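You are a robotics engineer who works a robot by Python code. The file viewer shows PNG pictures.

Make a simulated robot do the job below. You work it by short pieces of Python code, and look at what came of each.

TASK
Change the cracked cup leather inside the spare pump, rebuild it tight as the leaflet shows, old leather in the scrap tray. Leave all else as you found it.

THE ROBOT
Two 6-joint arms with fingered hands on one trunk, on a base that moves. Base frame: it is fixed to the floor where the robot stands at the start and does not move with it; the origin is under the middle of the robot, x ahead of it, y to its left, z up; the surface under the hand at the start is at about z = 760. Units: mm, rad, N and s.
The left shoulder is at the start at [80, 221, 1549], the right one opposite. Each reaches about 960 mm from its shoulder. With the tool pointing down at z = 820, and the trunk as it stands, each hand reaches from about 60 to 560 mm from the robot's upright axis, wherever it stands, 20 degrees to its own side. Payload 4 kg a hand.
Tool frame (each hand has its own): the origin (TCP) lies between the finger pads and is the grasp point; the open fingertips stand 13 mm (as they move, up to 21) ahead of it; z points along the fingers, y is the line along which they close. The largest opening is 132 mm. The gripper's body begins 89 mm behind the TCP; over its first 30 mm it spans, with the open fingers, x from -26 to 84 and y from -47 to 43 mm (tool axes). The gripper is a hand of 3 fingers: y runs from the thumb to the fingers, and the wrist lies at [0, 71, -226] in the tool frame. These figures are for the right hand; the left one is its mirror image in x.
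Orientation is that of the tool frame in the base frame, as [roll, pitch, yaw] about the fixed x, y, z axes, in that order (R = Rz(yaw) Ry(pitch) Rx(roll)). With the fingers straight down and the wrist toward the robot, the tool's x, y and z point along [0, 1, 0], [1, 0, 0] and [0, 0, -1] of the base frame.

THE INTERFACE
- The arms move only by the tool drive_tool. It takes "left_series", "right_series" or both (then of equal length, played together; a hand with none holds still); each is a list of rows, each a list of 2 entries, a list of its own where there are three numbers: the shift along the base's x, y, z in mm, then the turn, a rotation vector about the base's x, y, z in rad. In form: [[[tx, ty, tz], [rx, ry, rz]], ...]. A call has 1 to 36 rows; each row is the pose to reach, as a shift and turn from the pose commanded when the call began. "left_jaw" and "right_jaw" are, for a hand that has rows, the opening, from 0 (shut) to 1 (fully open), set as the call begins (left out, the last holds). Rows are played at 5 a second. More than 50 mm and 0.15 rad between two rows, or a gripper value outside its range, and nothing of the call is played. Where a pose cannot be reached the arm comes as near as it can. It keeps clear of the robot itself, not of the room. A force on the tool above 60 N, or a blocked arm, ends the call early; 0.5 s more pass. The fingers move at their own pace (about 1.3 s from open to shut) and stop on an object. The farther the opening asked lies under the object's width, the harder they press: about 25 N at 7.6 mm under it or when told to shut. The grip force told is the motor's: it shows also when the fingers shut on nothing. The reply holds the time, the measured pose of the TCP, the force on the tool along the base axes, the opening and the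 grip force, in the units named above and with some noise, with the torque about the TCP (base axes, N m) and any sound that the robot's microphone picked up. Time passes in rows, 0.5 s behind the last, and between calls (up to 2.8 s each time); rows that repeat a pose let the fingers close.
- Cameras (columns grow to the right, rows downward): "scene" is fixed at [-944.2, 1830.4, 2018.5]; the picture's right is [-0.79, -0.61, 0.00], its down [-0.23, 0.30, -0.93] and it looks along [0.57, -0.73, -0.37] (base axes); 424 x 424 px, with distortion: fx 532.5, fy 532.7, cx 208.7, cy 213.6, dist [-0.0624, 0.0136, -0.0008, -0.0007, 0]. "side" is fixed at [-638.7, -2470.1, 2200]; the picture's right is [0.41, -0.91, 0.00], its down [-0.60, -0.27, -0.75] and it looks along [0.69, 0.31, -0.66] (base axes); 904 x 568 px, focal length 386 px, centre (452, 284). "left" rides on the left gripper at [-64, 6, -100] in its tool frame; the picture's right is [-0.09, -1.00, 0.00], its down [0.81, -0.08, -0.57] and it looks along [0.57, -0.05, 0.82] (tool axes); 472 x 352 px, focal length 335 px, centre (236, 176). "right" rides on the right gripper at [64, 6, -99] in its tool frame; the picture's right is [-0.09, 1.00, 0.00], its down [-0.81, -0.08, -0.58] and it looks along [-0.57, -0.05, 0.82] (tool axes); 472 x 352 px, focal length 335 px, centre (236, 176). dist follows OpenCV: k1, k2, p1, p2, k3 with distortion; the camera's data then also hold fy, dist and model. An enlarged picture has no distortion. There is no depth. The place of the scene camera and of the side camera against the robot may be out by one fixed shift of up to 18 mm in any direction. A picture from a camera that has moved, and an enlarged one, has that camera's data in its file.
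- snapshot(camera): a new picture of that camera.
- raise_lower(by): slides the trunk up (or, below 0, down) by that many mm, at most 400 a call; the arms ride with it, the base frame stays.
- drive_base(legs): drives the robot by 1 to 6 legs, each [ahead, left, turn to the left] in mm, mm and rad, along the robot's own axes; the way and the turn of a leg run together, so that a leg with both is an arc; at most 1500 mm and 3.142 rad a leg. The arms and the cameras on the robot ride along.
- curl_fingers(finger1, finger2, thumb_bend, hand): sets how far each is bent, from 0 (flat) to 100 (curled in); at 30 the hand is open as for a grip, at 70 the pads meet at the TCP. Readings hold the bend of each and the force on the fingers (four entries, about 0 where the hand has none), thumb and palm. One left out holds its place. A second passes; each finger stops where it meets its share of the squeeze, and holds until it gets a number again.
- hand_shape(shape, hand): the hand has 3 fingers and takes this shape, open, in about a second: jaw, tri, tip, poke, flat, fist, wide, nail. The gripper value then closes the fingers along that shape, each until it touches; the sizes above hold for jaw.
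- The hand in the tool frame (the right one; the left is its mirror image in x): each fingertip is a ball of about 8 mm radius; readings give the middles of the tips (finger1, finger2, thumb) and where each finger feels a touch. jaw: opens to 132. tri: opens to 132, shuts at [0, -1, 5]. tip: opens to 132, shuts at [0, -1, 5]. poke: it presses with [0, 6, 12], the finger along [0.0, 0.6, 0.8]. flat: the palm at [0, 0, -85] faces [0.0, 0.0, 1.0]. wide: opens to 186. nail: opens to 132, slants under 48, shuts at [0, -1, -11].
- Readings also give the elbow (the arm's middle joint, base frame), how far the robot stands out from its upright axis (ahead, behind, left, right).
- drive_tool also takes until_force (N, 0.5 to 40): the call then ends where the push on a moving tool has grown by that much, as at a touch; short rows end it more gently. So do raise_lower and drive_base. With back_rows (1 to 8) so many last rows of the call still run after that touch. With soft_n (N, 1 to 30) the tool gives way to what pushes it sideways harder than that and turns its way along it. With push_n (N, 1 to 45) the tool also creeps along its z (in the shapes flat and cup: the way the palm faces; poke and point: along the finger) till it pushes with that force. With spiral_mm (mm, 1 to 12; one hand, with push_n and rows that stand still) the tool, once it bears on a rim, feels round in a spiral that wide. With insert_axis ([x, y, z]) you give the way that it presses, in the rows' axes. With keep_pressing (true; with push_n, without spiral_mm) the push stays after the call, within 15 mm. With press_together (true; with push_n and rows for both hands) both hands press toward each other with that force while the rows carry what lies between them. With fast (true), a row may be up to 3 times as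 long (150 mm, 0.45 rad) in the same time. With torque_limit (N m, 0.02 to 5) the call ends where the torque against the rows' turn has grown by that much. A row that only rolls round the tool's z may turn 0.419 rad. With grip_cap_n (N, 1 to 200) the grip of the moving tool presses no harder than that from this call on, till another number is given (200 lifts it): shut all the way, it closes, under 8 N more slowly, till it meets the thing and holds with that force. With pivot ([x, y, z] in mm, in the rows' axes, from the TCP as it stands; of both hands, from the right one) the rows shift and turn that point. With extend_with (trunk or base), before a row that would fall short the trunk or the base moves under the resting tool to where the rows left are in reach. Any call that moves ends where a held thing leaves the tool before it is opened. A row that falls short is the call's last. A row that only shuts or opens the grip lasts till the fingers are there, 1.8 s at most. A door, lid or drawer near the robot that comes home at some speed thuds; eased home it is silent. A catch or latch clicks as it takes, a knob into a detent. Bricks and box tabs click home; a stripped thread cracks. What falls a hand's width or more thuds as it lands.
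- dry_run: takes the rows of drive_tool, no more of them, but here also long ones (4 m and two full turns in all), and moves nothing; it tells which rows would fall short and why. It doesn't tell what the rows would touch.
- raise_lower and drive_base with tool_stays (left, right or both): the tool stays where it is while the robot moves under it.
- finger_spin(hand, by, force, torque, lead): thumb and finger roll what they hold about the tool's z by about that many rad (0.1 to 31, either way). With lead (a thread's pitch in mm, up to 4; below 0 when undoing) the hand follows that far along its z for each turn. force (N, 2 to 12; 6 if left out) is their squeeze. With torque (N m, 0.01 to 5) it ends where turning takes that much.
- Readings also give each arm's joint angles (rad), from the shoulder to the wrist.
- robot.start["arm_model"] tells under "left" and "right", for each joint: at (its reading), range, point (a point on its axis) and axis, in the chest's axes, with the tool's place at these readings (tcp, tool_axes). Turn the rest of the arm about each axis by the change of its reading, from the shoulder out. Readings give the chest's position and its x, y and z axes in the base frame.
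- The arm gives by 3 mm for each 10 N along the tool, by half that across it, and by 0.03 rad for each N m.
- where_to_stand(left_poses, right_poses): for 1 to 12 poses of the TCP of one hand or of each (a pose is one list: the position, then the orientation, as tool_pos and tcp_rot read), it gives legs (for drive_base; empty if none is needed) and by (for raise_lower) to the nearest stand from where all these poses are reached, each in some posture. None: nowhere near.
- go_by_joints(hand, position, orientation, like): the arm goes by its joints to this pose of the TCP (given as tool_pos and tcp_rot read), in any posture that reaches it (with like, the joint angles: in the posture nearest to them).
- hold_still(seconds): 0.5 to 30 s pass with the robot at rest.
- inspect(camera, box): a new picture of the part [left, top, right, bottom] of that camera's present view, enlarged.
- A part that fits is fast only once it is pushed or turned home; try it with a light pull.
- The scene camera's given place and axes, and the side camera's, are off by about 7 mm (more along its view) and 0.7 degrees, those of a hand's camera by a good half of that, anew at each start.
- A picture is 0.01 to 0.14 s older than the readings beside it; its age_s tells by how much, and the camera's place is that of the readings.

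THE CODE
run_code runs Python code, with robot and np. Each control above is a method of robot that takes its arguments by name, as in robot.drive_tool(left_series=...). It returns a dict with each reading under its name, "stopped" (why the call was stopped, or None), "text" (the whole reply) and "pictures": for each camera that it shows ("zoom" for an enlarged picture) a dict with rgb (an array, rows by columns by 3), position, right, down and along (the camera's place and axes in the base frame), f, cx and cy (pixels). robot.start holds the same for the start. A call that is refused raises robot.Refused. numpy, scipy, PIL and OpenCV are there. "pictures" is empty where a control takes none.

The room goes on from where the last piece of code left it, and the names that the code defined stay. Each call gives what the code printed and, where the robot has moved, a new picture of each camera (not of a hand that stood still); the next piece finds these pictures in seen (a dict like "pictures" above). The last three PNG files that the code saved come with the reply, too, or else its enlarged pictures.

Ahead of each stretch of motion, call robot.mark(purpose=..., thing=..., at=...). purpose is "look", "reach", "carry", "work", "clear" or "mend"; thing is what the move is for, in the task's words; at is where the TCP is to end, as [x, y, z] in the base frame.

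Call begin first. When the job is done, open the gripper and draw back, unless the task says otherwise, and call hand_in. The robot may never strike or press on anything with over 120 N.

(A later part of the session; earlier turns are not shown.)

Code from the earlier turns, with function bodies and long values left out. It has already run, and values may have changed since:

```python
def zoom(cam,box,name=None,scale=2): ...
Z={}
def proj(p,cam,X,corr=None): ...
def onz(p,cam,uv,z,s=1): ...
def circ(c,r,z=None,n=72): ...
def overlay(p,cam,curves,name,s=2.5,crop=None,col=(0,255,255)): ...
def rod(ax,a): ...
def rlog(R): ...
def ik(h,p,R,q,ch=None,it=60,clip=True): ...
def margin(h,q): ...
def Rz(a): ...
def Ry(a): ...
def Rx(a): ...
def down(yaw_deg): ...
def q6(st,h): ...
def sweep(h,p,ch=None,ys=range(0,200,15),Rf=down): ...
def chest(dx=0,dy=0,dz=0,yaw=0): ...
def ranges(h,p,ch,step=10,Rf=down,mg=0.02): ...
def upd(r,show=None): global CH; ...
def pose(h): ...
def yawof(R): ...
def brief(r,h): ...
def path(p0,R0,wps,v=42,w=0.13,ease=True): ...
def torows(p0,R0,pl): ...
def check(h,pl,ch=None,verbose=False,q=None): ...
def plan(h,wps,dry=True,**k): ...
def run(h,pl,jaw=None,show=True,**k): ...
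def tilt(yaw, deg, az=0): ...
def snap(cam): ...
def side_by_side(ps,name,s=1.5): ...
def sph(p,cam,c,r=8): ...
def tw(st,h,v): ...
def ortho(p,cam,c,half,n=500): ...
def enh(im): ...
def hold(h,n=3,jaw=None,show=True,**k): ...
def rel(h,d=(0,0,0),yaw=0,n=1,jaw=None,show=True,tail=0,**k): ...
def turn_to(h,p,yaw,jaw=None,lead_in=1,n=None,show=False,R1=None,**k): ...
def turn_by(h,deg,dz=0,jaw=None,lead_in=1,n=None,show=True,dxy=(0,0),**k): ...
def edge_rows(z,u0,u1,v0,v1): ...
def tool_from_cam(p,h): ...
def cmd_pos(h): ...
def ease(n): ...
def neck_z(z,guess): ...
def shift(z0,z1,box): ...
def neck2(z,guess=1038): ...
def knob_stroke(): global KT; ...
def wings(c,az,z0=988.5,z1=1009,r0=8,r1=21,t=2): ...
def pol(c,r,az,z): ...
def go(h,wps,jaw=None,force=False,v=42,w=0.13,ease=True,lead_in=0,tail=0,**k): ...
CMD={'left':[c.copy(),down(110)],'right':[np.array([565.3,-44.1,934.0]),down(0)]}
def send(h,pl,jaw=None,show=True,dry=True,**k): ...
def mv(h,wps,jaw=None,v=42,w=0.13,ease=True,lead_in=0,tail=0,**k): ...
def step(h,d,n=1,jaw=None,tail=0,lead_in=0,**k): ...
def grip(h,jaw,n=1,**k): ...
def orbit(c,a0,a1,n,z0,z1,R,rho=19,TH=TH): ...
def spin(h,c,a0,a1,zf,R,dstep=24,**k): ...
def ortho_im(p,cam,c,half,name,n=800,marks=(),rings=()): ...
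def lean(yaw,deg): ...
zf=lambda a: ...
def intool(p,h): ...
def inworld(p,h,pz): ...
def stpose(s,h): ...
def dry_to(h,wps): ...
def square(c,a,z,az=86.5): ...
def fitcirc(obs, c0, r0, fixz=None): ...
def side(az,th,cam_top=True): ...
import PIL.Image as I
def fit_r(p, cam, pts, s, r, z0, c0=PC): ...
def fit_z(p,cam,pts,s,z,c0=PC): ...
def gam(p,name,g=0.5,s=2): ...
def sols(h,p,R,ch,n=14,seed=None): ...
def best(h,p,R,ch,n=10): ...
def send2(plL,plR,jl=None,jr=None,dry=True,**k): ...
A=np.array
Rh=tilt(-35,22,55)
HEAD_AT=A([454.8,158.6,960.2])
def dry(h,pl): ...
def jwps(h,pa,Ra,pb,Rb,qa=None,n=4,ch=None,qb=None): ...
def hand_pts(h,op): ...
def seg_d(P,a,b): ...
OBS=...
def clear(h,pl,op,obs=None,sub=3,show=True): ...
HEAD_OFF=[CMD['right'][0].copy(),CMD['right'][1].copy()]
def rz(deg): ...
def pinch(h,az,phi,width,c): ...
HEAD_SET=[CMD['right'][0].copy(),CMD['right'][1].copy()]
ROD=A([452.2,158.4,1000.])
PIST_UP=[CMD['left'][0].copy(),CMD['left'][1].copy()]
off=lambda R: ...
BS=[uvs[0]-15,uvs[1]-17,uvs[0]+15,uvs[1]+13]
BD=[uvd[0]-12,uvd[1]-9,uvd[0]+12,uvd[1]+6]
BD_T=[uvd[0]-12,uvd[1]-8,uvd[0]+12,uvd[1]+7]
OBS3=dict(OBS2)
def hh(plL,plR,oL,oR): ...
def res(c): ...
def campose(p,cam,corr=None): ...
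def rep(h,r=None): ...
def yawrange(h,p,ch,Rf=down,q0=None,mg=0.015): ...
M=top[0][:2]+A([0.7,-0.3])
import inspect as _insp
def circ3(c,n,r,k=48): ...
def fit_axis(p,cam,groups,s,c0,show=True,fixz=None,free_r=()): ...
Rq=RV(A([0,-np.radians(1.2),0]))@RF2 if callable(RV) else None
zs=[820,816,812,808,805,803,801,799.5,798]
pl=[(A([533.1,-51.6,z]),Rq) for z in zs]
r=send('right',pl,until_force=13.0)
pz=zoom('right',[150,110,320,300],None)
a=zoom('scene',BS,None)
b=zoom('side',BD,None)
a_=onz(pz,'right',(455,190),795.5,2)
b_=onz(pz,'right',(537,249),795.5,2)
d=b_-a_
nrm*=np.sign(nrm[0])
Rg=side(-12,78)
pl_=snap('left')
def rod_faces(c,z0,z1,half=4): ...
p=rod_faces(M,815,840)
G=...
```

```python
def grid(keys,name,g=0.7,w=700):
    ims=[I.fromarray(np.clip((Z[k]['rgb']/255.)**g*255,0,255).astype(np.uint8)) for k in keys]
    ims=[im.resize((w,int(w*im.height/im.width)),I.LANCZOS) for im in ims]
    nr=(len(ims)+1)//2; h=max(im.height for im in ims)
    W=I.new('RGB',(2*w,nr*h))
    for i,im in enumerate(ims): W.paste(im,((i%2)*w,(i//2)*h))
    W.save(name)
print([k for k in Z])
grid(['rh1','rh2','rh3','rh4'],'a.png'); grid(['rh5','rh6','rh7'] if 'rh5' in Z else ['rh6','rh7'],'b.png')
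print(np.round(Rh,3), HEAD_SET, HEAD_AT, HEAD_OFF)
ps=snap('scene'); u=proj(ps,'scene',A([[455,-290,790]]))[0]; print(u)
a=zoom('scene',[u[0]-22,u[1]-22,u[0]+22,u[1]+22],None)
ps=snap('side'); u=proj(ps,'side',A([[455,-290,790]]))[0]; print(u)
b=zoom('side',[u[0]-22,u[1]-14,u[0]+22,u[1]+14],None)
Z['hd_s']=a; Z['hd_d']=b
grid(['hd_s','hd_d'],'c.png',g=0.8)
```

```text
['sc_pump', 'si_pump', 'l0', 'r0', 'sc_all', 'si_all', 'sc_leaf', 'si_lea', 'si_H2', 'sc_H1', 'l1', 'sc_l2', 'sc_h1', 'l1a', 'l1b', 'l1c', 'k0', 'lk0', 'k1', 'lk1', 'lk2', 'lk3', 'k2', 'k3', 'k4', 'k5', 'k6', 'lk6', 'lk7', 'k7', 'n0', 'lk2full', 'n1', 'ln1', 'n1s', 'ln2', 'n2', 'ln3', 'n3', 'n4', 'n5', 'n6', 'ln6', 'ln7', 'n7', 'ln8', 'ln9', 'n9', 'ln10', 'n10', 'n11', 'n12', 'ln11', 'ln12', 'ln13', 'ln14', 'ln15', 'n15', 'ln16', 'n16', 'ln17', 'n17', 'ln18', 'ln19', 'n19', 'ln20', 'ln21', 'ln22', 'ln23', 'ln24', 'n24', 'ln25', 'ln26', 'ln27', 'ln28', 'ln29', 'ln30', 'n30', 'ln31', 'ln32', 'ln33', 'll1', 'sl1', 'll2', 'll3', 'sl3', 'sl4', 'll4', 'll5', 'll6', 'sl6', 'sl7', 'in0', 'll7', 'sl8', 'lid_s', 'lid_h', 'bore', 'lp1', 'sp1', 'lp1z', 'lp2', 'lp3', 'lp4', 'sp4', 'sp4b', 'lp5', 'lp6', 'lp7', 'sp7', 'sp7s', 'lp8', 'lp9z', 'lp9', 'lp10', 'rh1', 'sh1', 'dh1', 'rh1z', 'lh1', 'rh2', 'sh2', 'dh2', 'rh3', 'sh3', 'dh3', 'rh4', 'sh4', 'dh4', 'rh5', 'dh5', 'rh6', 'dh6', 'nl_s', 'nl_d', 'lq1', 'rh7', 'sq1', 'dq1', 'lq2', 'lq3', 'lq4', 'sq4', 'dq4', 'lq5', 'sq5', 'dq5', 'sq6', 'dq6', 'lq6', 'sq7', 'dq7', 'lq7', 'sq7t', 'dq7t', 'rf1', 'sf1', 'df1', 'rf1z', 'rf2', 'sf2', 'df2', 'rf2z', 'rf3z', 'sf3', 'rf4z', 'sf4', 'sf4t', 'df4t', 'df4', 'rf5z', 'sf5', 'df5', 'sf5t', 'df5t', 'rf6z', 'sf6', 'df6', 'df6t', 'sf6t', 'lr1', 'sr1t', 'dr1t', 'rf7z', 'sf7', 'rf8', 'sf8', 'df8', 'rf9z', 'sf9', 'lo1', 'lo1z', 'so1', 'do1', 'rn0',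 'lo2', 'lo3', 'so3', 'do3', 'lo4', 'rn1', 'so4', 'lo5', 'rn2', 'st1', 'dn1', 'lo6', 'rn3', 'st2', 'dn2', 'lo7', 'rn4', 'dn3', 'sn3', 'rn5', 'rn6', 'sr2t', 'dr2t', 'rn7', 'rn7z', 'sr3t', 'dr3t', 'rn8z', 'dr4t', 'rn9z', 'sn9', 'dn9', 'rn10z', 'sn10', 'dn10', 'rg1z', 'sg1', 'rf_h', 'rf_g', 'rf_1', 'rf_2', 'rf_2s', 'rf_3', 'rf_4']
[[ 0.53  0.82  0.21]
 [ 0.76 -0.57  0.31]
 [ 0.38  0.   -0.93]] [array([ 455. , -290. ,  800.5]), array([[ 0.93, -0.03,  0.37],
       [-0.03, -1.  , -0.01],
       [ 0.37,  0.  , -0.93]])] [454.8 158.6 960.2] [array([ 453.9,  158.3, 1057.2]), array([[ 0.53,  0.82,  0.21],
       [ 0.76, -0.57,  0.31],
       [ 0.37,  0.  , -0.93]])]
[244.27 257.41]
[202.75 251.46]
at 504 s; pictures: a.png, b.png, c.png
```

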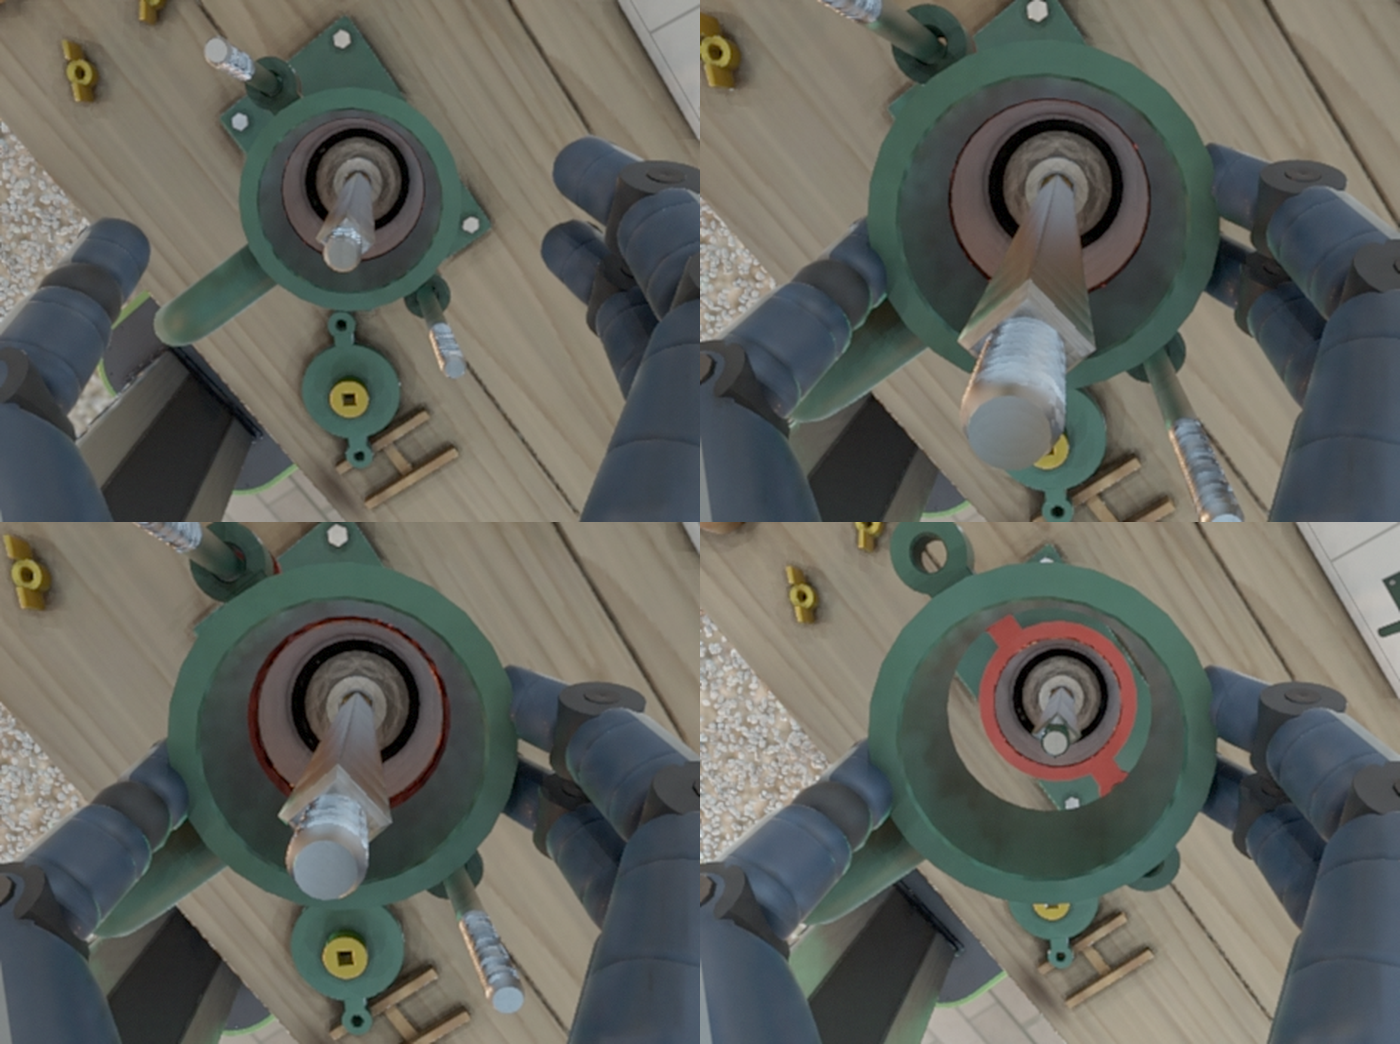

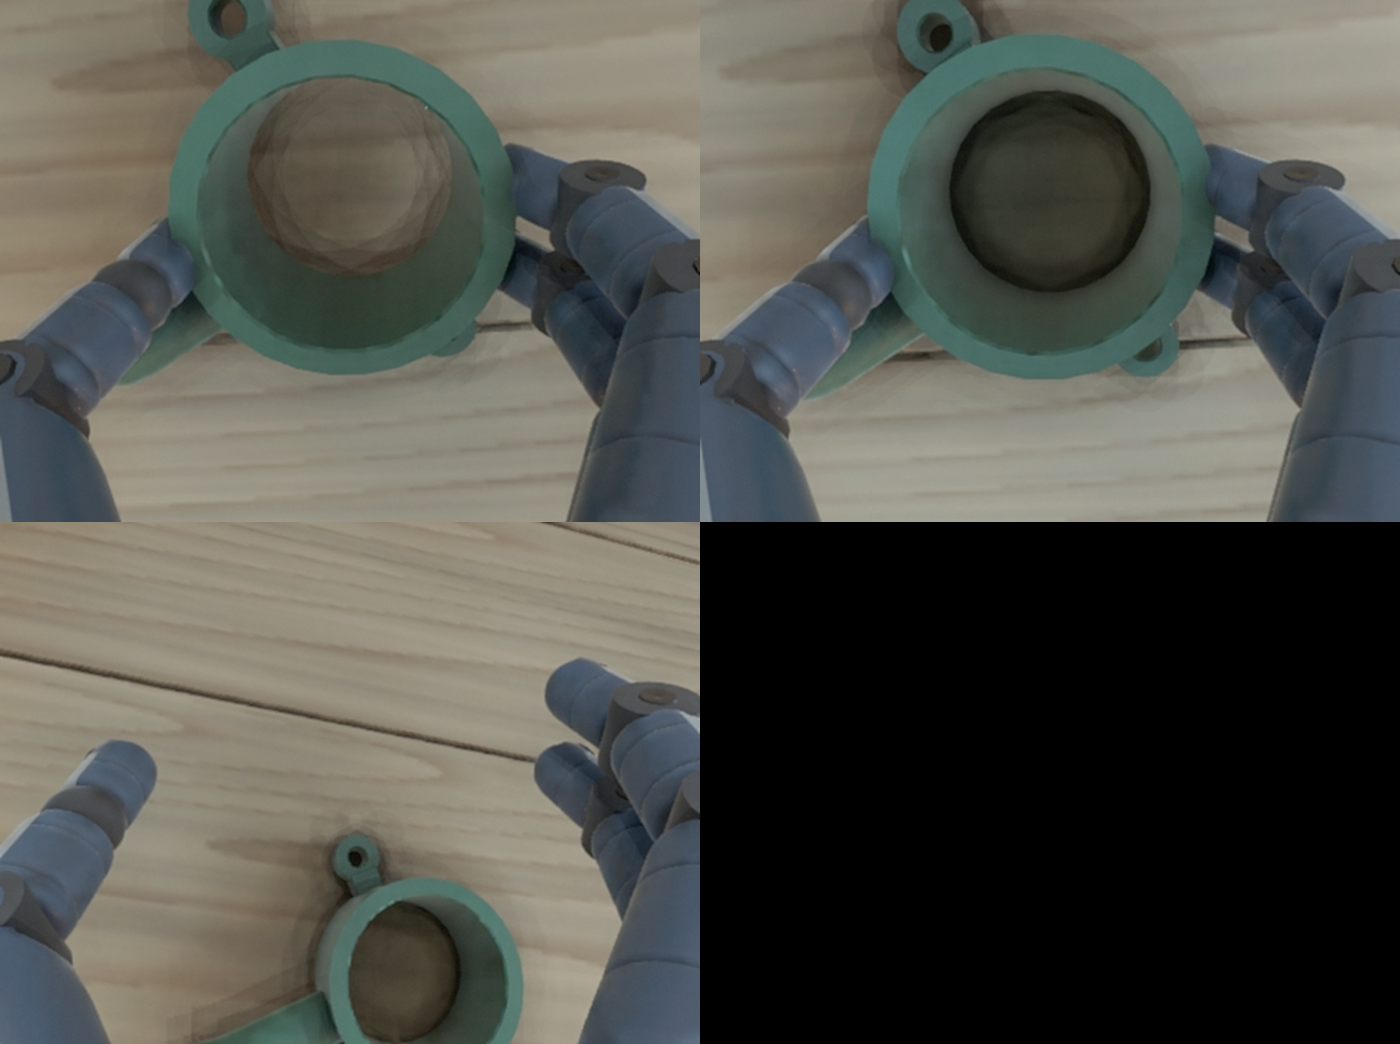

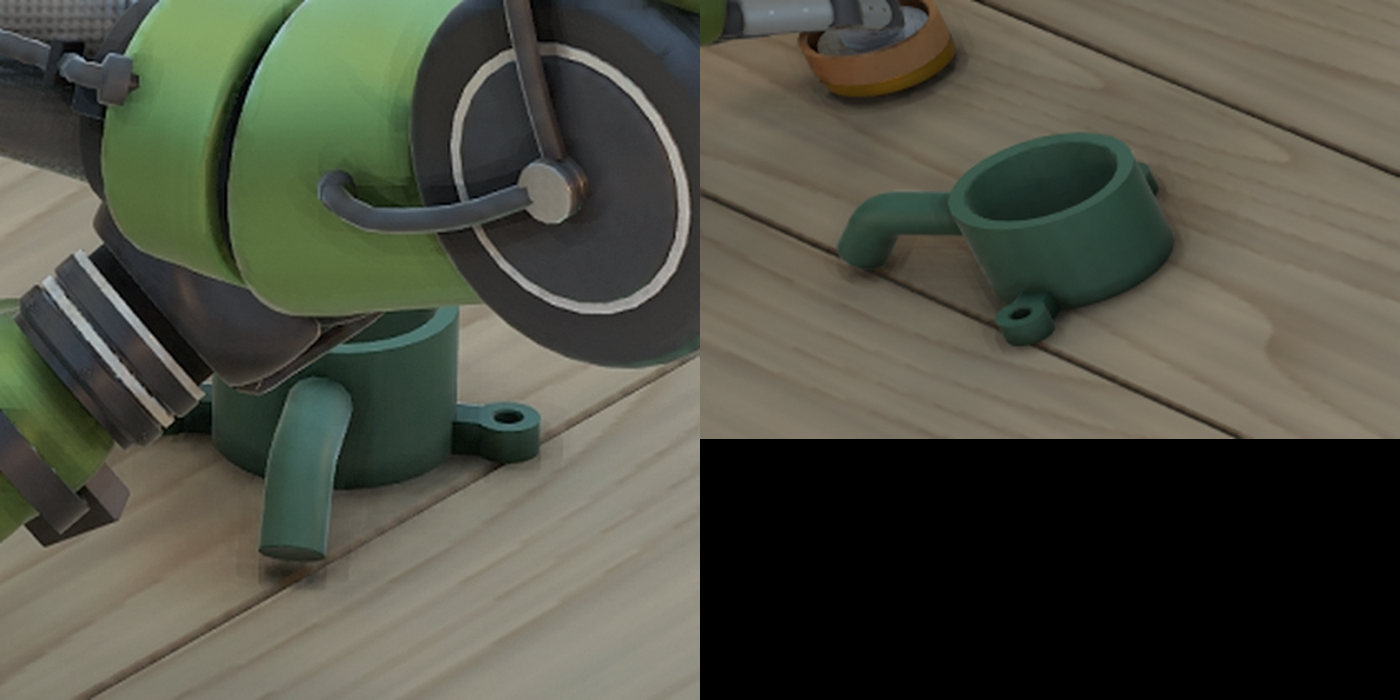

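```python
robot.mark(purpose='work',thing='follower',at=[533.4,-52.4,804])
pl=[(A([533.3,-52.0,801.5]),Rq),(A([533.5,-52.4,803.6]),Rq),(A([533.5,-52.4,804.6]),Rq),(A([533.5,-52.4,804.6]),Rq),(A([533.5,-52.4,804.6]),Rq)]
r=send('right',pl)
print(r.get('heard'), r['right_fingertips'])
pz=zoom('right',[150,110,320,300],None); Z['rf_5']=pz
I.fromarray(np.clip((pz['rgb']/255.)**0.6*255,0,255).astype(np.uint8)).resize((472*2,352*2),I.LANCZOS).save('a.png')
b=zoom('side',BD,None); I.fromarray(b['rgb']).save('b.png')
```

```text
t=505.4 p=[533.  -52.1 803. ] cmd=[533.5 -52.4 804.6] yaw=-72.3 dR=[-0.07  0.13  0.02] F=[-1.5, 0.2, -4.0] Fm=[-1.51, 0.44, -2.74] T=[0.04, 0.0, -0.01] w=32.4 ff=[0.0, 10.6, 0.0, 0.0, 11.1, 0.1]  
None [[11.9, 31.2, 4.1], [-11.5, 21.0, 4.1], [0.0, -15.6, 4.7]]
at 505 s; pictures: scene, side, a.png, b.png
```

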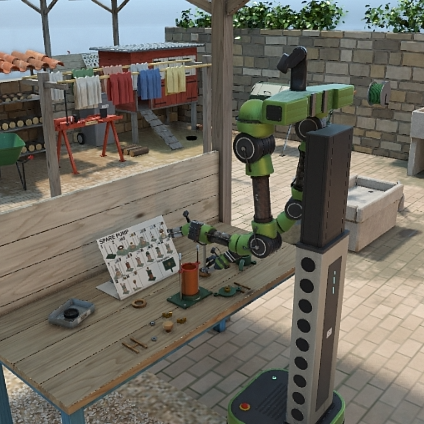

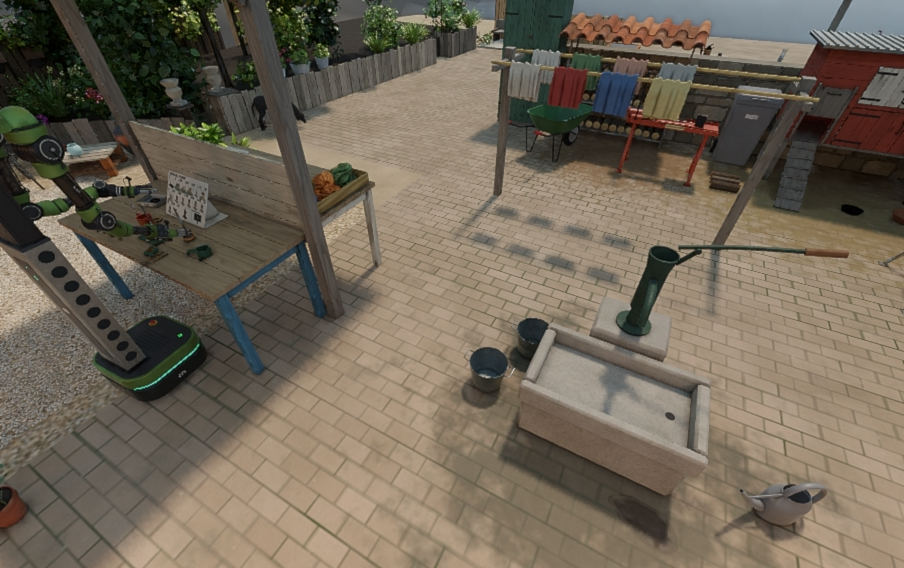

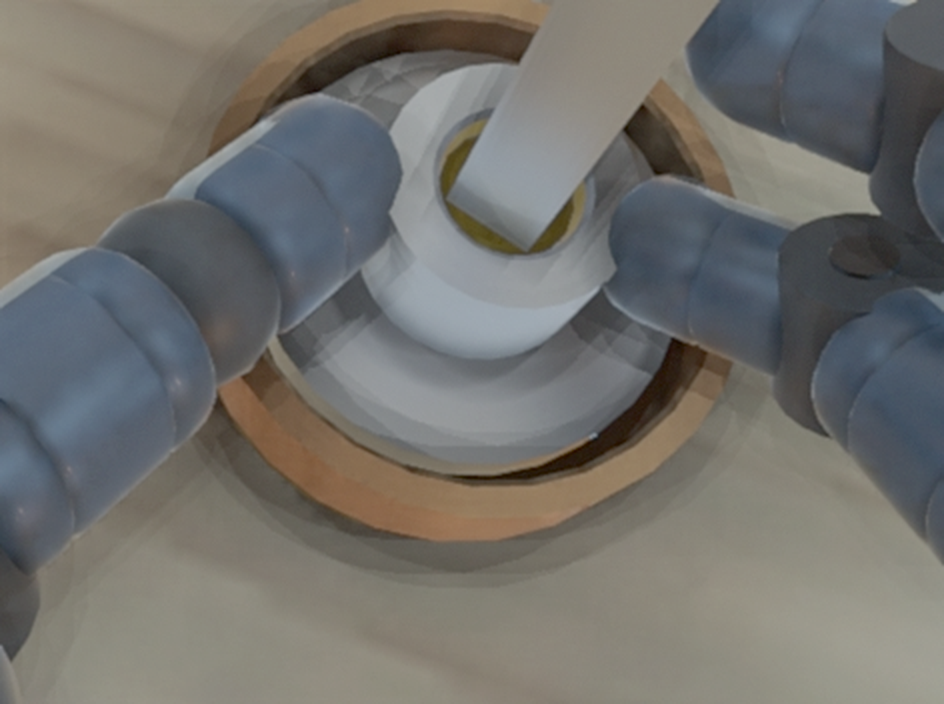

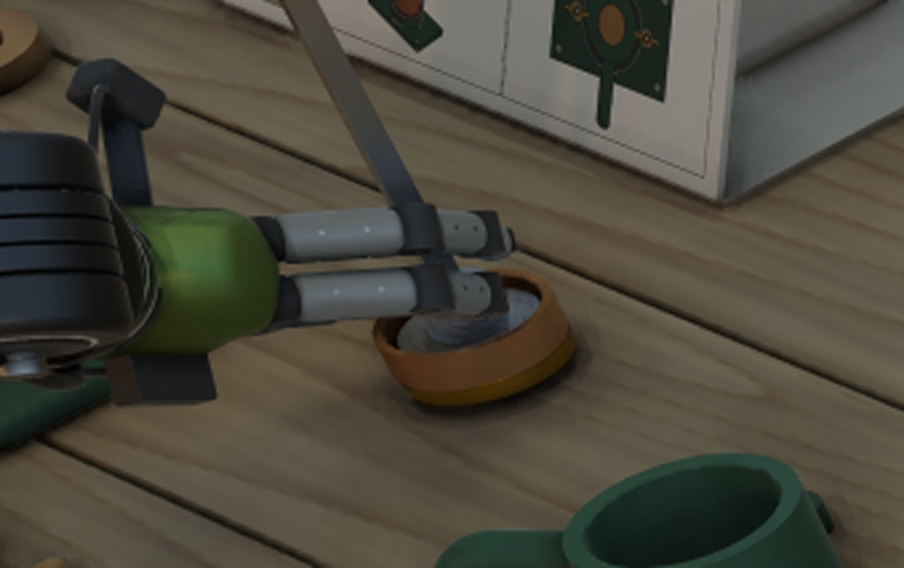

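```python
robot.mark(purpose='clear',thing='follower',at=[532.8,-52.2,802])
r=send('right',[(A([532.8,-52.2,802.0]),Rq)])
r=robot.curl_fingers(finger2=59,thumb_bend=63,hand='right'); upd(r); rep('right',r); print(r['right_contact_force'])
pz=zoom('right',[150,110,320,300],None); Z['rf_6']=pz
I.fromarray(np.clip((pz['rgb']/255.)**0.6*255,0,255).astype(np.uint8)).resize((472*2,352*2),I.LANCZOS).save('a.png')
p=rod_faces(M,850,880); p=rod_faces(M,815,840)
b=zoom('side',BD_T,None); c=A([M[0],M[1],0])
overlay(b,'side',[circ(c,4,991),circ(c,4,977),square(c,10,930,73)],'b.png',s=1.3)
```

```text
t=505.9 p=[533.4 -52.5 803.5] cmd=[532.8 -52.2 802. ] yaw=-72.4 dR=[ 0.04 -0.08 -0.01] F=[-0.1, -1.4, 0.6] Fm=None T=[0.04, 0.02, 0.02] w=32.2 ff=[0.0, 11.2, 0.0, 0.0, 10.6, 0.0]  
{'bend': [56.0, 62.0, 68.0], 'finger forces': [0.1, 2.0, 0.0, 0.0, 6.0, 0.0], 'fingertips': [[11.9, 31.2, 4.1], [-12.7, 21.5, 3.8], [-0.6, -15.6, 6.2]], 'touch': [None, [-8.9, 16.1, 3.4], [-4.0, -19.1, 3.9]], 'gripper_force': 3.6}
[0.6, 0.3, 2.2]
[(np.float64(-10.0), np.float64(9.9)), (np.float64(-4.5), np.float64(6.5)), (np.float64(3.75), np.float64(17.5)), (np.float64(7.75), np.float64(1.6)), (np.float64(9.0), np.float64(1.3)), (np.float64(10.5), np.float64(1.5))] view az 128.1
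[(np.float64(-9.25), np.float64(9.4)), (np.float64(-3.75), np.float64(4.1)), (np.float64(4.5), np.float64(10.5)), (np.float64(5.5), np.float64(2.3)), (np.float64(6.75), np.float64(1.6)), (np.float64(8.75), np.float64(2.5)), (np.float64(10.25), np.float64(1.7)), (np.float64(11.25), np.float64(1.5))] view az 128.1
at 507 s; pictures: scene, side, a.png, b.png
```

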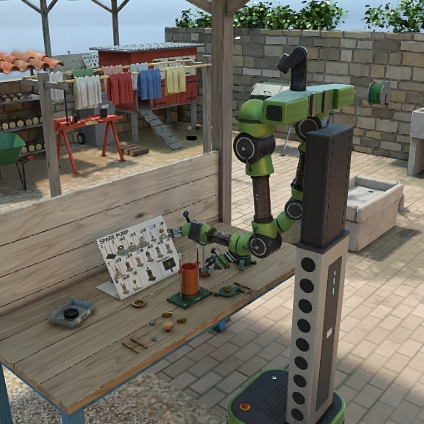

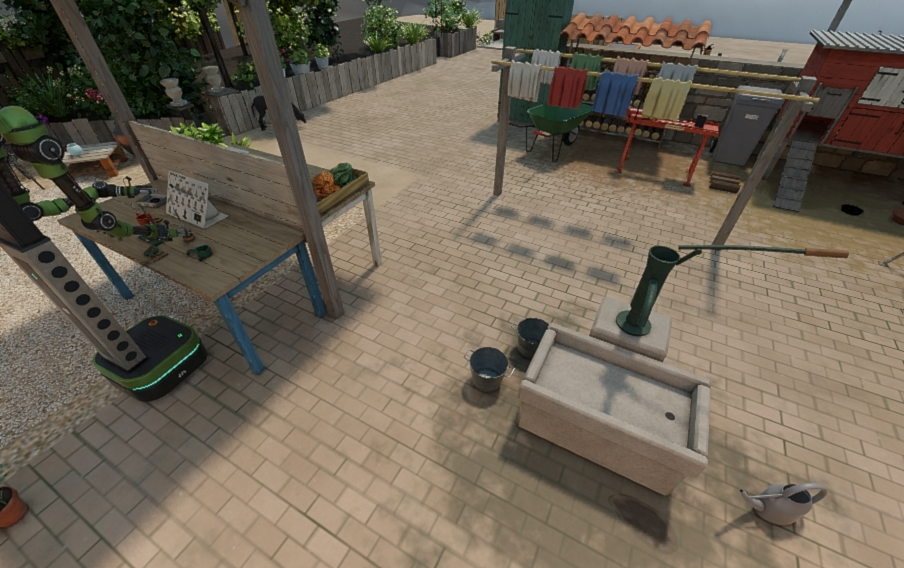

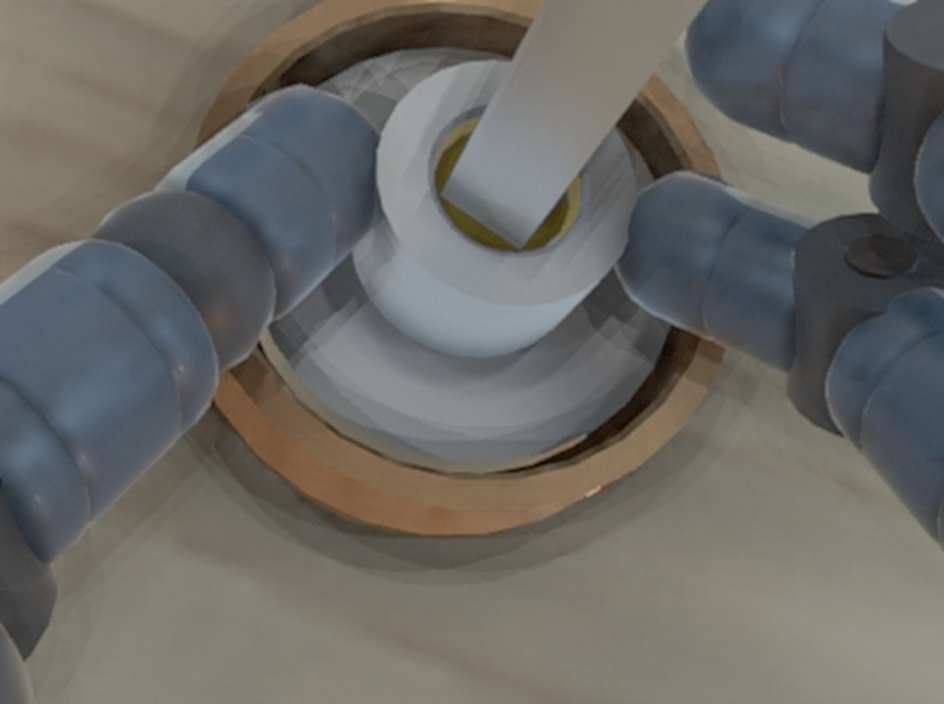

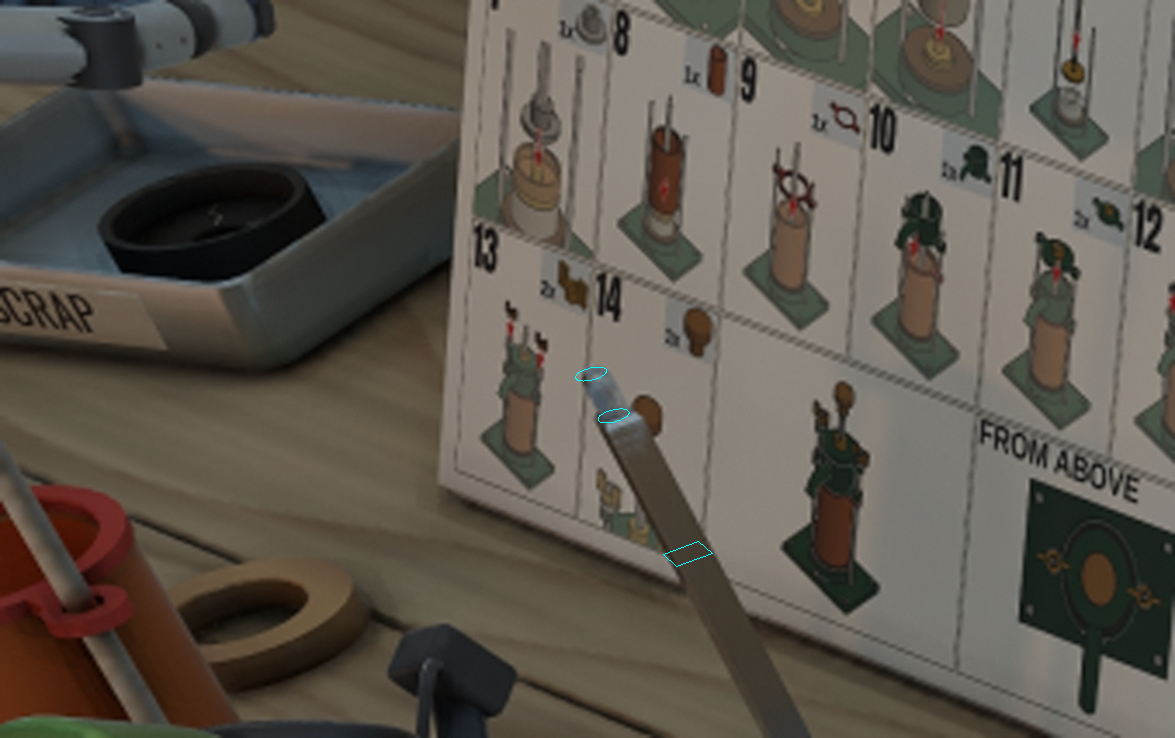

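```python
RH2=HEAD_SET[1]
Rg=side(-17,78)
pR=CMD['right'][0]
wR=[(pR+A([0,0,6]),Rq),(pR+A([-3,0,16]),Rq),(pR+A([-30,-4,42]),Rq),(A([470,-140,885]),None),(A([447,-290,875]),RH2)]
from scipy.spatial.transform import Slerp, Rotation as Rot
def mixR(Ra,Rb,t): return Slerp([0,1],Rot.from_matrix([Ra,Rb]))(t).as_matrix()
wR[3]=(wR[3][0],mixR(Rq,RH2,0.35))
plR=[(pR+A([0,0,3]),Rq),(pR+A([0,0,8]),Rq),(pR+A([-2,0,15]),Rq)]+path(pR+A([-2,0,15]),Rq,wR[2:],v=30)
o_=off(Rg); tL=A([538.5-o_[0],-53.5-o_[1],1020])
wL=[(A([552,40,1050]),side(-10,74)),(tL,Rg)]
plL0=path(CMD['left'][0],CMD['left'][1],wL,v=22)
plL=[tuple(CMD['left'])]*(len(plR)-len(plL0))+plL0
print(len(plR),len(plL0))
for a_,b_ in zip(plL,plR): print(np.round(a_[0]),np.round(b_[0]))
print(dry('right',plR),dry('left',plL)); check('right',plR); check('left',plL)
print(hh(plL,plR,36,46))
clear('right',plR[4:],46,OBS3); clear('left',plL,36,OBS3)
```

```text
15 11
[ 570.  130. 1060.] [533. -52. 805.]
[ 570.  130. 1060.] [533. -52. 810.]
[ 570.  130. 1060.] [531. -52. 817.]
[ 570.  130. 1060.] [525. -52. 822.]
[ 569.  125. 1060.] [509. -54. 837.]
[ 566.  109. 1059.] [493. -66. 857.]
[ 562.   88. 1057.] [483. -90. 872.]
[ 557.   68. 1054.] [ 475. -117.  882.]
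[ 553.   47. 1051.] [ 469. -145.  885.]
[ 549.   27. 1047.] [ 462. -174.  885.]
[ 545.    6. 1042.] [ 457. -203.  884.]
[ 542.  -13. 1036.] [ 452. -232.  882.]
[ 538.  -33. 1028.] [ 449. -261.  880.]
[ 535.  -47. 1022.] [ 447. -283.  876.]
[ 534.  -52. 1020.] [ 447. -290.  875.]
ok ok
rows 15 worst margin 0.547 end q [ 0.45 -0.15  1.56  0.79 -1.46  0.9 ]
rows 15 worst margin 0.756 end q [-0.49 -0.17  1.53  1.61 -0.51 -0.  ]
133.5
{'TL': (213.6, 0), 'TR': (98.2, 0), 'barrel': (116.4, 0), 'rod': (7.6, 0), 'head': (35.3, 9)} zmin 815.8
{'TL': (74.2, 0), 'TR': (43.0, 9), 'barrel': (117.1, 7), 'rod': (19.5, 14), 'head': (263.8, 14)} zmin 998.2
at 507 s; pictures: scene, side
```

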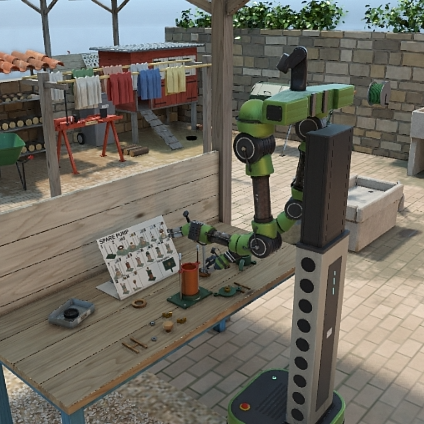

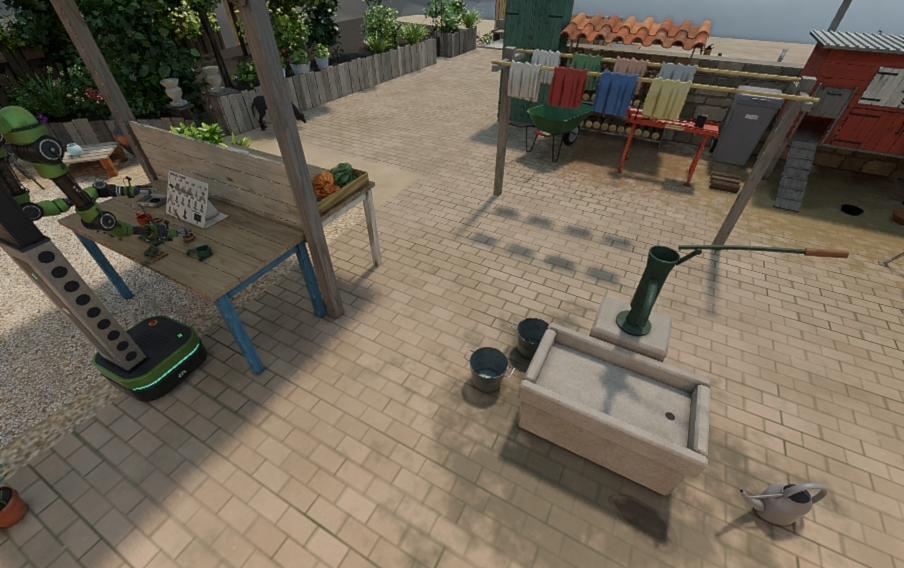

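```python
robot.mark(purpose='reach',thing='piston rod (left), head (right)',at=[float(x) for x in tL])
r=send2(plL,plR)
print(r.get('heard'), r['right_bend'], r['right_finger forces'])
pl_=zoom('left',[120,60,350,300],None); Z['lp_1']=pl_
c=A([538.5,-53.5,0])
overlay(pl_,'left',[circ(c,4,991),square(c,10,977,73),circ(c,32.4,786),circ(c,14.2,799)],'l.png',s=2)
p=rod_faces(M,850,880); p=rod_faces(M,815,840)
b=zoom('side',BD_T,None)
overlay(b,'side',[circ(c,4,991),circ(c,4,977),square(c,10,930,73)],'b.png',s=1.3)
```

```text
left t=511.0 p=[ 532.5  -54.6 1017.6] cmd=[ 534.2   -52.18 1020.  ] dR=[0.2  0.2  0.49] F=[-0.3, 0.0, -0.4] w=35.7 ff=[0.0, 0.0, 0.0, 0.0, 0.0, 0.1]
right t=511.0 p=[ 446.  -289.9  874.1] cmd=[ 447. -290.  875.] dR=[ 0.08 -0.06  0.09] F=[-0.5, -0.7, 0.2] w=37.6 ff=[0.0, 0.1, 0.1, 0.0, 0.0, 0.0]
None [56.0, 59.0, 64.0] [0.0, 0.1, 0.1, 0.0, 0.0, 0.0]
[(np.float64(-9.0), np.float64(15.3)), (np.float64(-8.0), np.float64(2.2)), (np.float64(-3.0), np.float64(4.6)), (np.float64(-0.5), np.float64(1.5)), (np.float64(0.5), np.float64(0.8)), (np.float64(5.0), np.float64(15.0)), (np.float64(6.0), np.float64(2.2))] view az 128.1
[(np.float64(-10.25), np.float64(0.9)), (np.float64(-9.25), np.float64(8.4)), (np.float64(-7.75), np.float64(1.2)), (np.float64(-3.0), np.float64(5.2)), (np.float64(-1.5), np.float64(0.9)), (np.float64(2.5), np.float64(0.8)), (np.float64(3.25), np.float64(1.2)), (np.float64(4.75), np.float64(12.6))] view az 128.1
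at 511 s; pictures: scene, right, left, side, l.png, b.png
```

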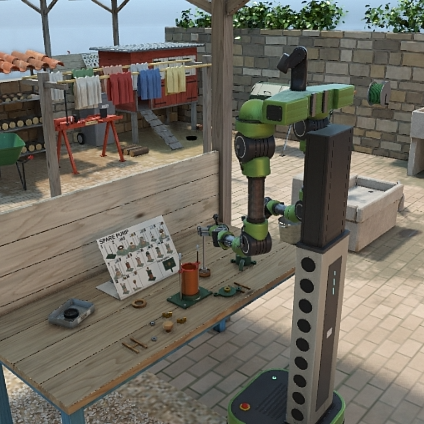

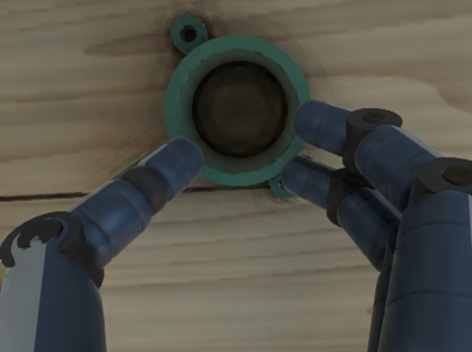

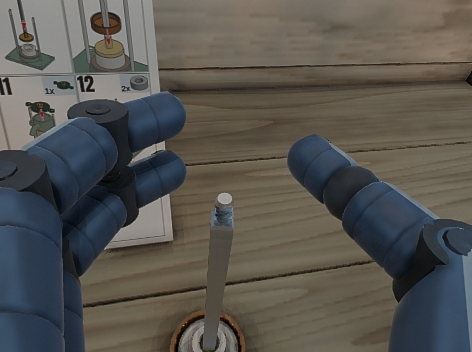

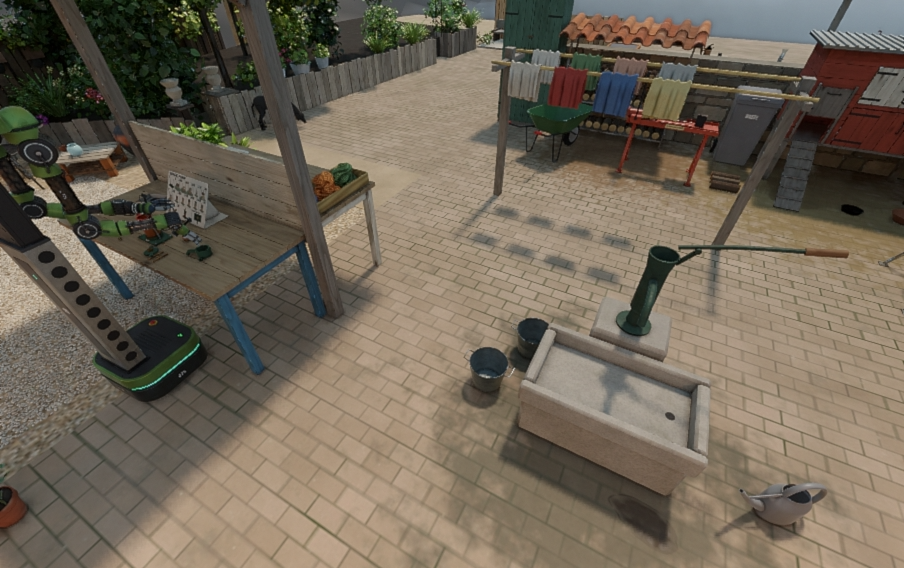

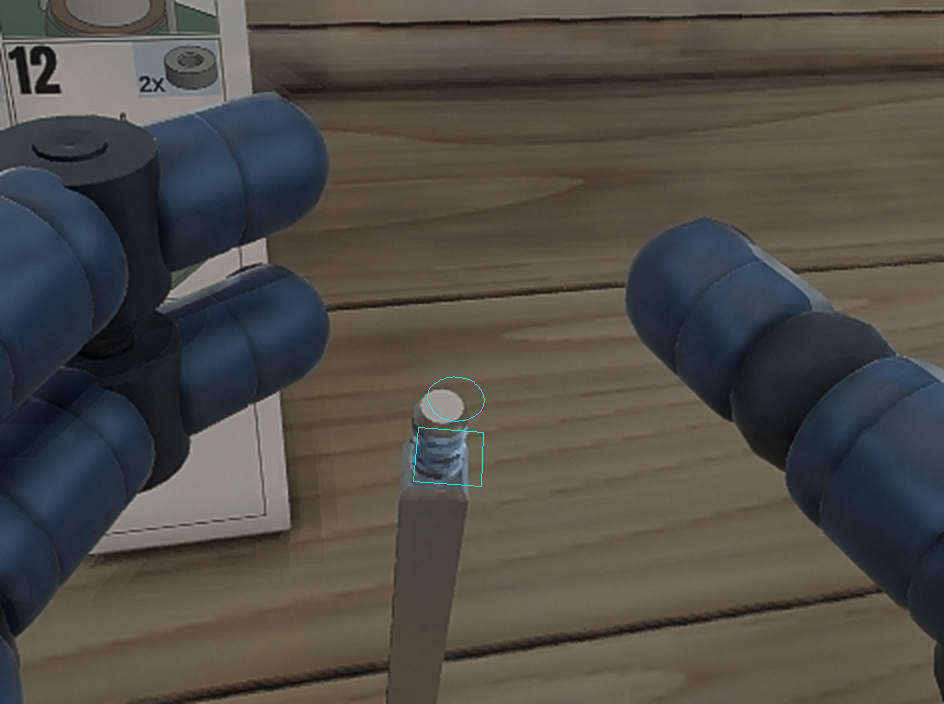

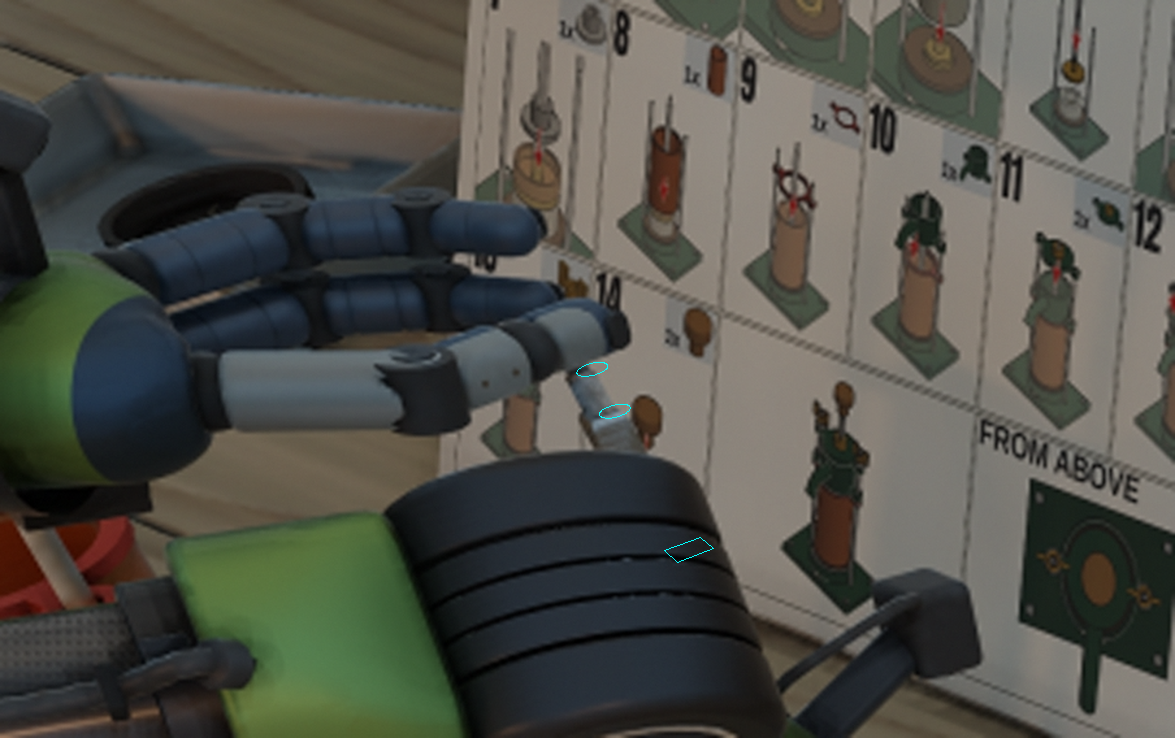

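```python
t_=onz(pl_,'left',(441,407),990.5,2); print(t_)
a_=onz(pl_,'left',(400,499),975.5,2); b_=onz(pl_,'left',(467,503),975.5,2); d=b_-a_
print(a_,b_,np.linalg.norm(d),np.degrees(np.arctan2(d[1],d[0]))%90)
pf=snap('left'); I.fromarray(pf['rgb']).resize((944,704)).save('l.png')
print(pose('left')[0], off(side(-16,78)))
```

```text
[537.82 -51.18 990.5 ]
[533.56 -44.85 975.5 ] [530.85 -54.4  975.5 ] 9.922779322636458 74.14571269371591
[ 532.5  -54.6 1017.6] [ 4.33 -1.24]
at 511 s; pictures: l.png
```

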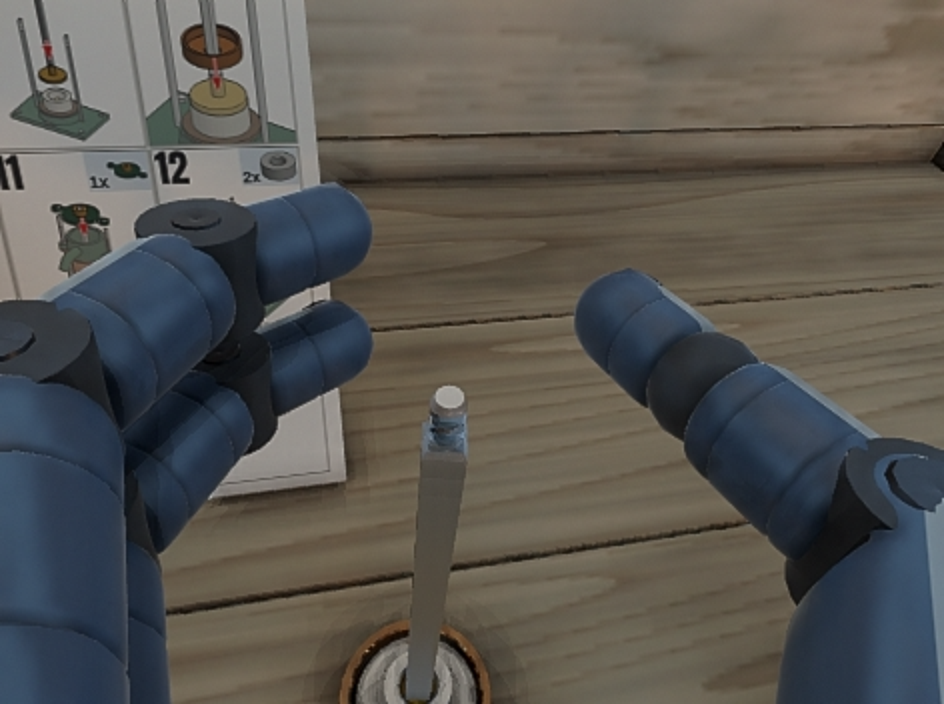

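```python
Rg=side(-16,78)
robot.mark(purpose='reach',thing='piston rod',at=[533.8,-50.5,943])
r=mv('left',[(A([533.9,-50.7,995]),Rg),(A([533.8,-50.5,943]),Rg)],v=24,grip_cap_n=22)
pl_=zoom('left',[150,60,330,300],None); Z['lp_2']=pl_
P,Rr=pose('left'); c=A([P[0]+off(Rg)[0],P[1]+off(Rg)[1],0])
overlay(pl_,'left',[circ(c,4,990.5),square(c,10,976,74),square(c,10,940,74),square(c,10,900,74)],'l.png',s=2)
print(c)
```

```text
t=512.5 p=[533.2 -50.4 941.3] cmd=[533.8 -50.5 943. ] yaw=74.1 dR=[0.06 0.12 0.07] F=[-0.4, 0.5, 0.1] Fm=None T=[0.0, -0.04, 0.01] w=35.7 ff=[0.1, 0.1, 0.0, 0.1, 0.0, 0.0]  
[537.53 -51.64   0.  ]
at 513 s; pictures: scene, left, side, l.png
```

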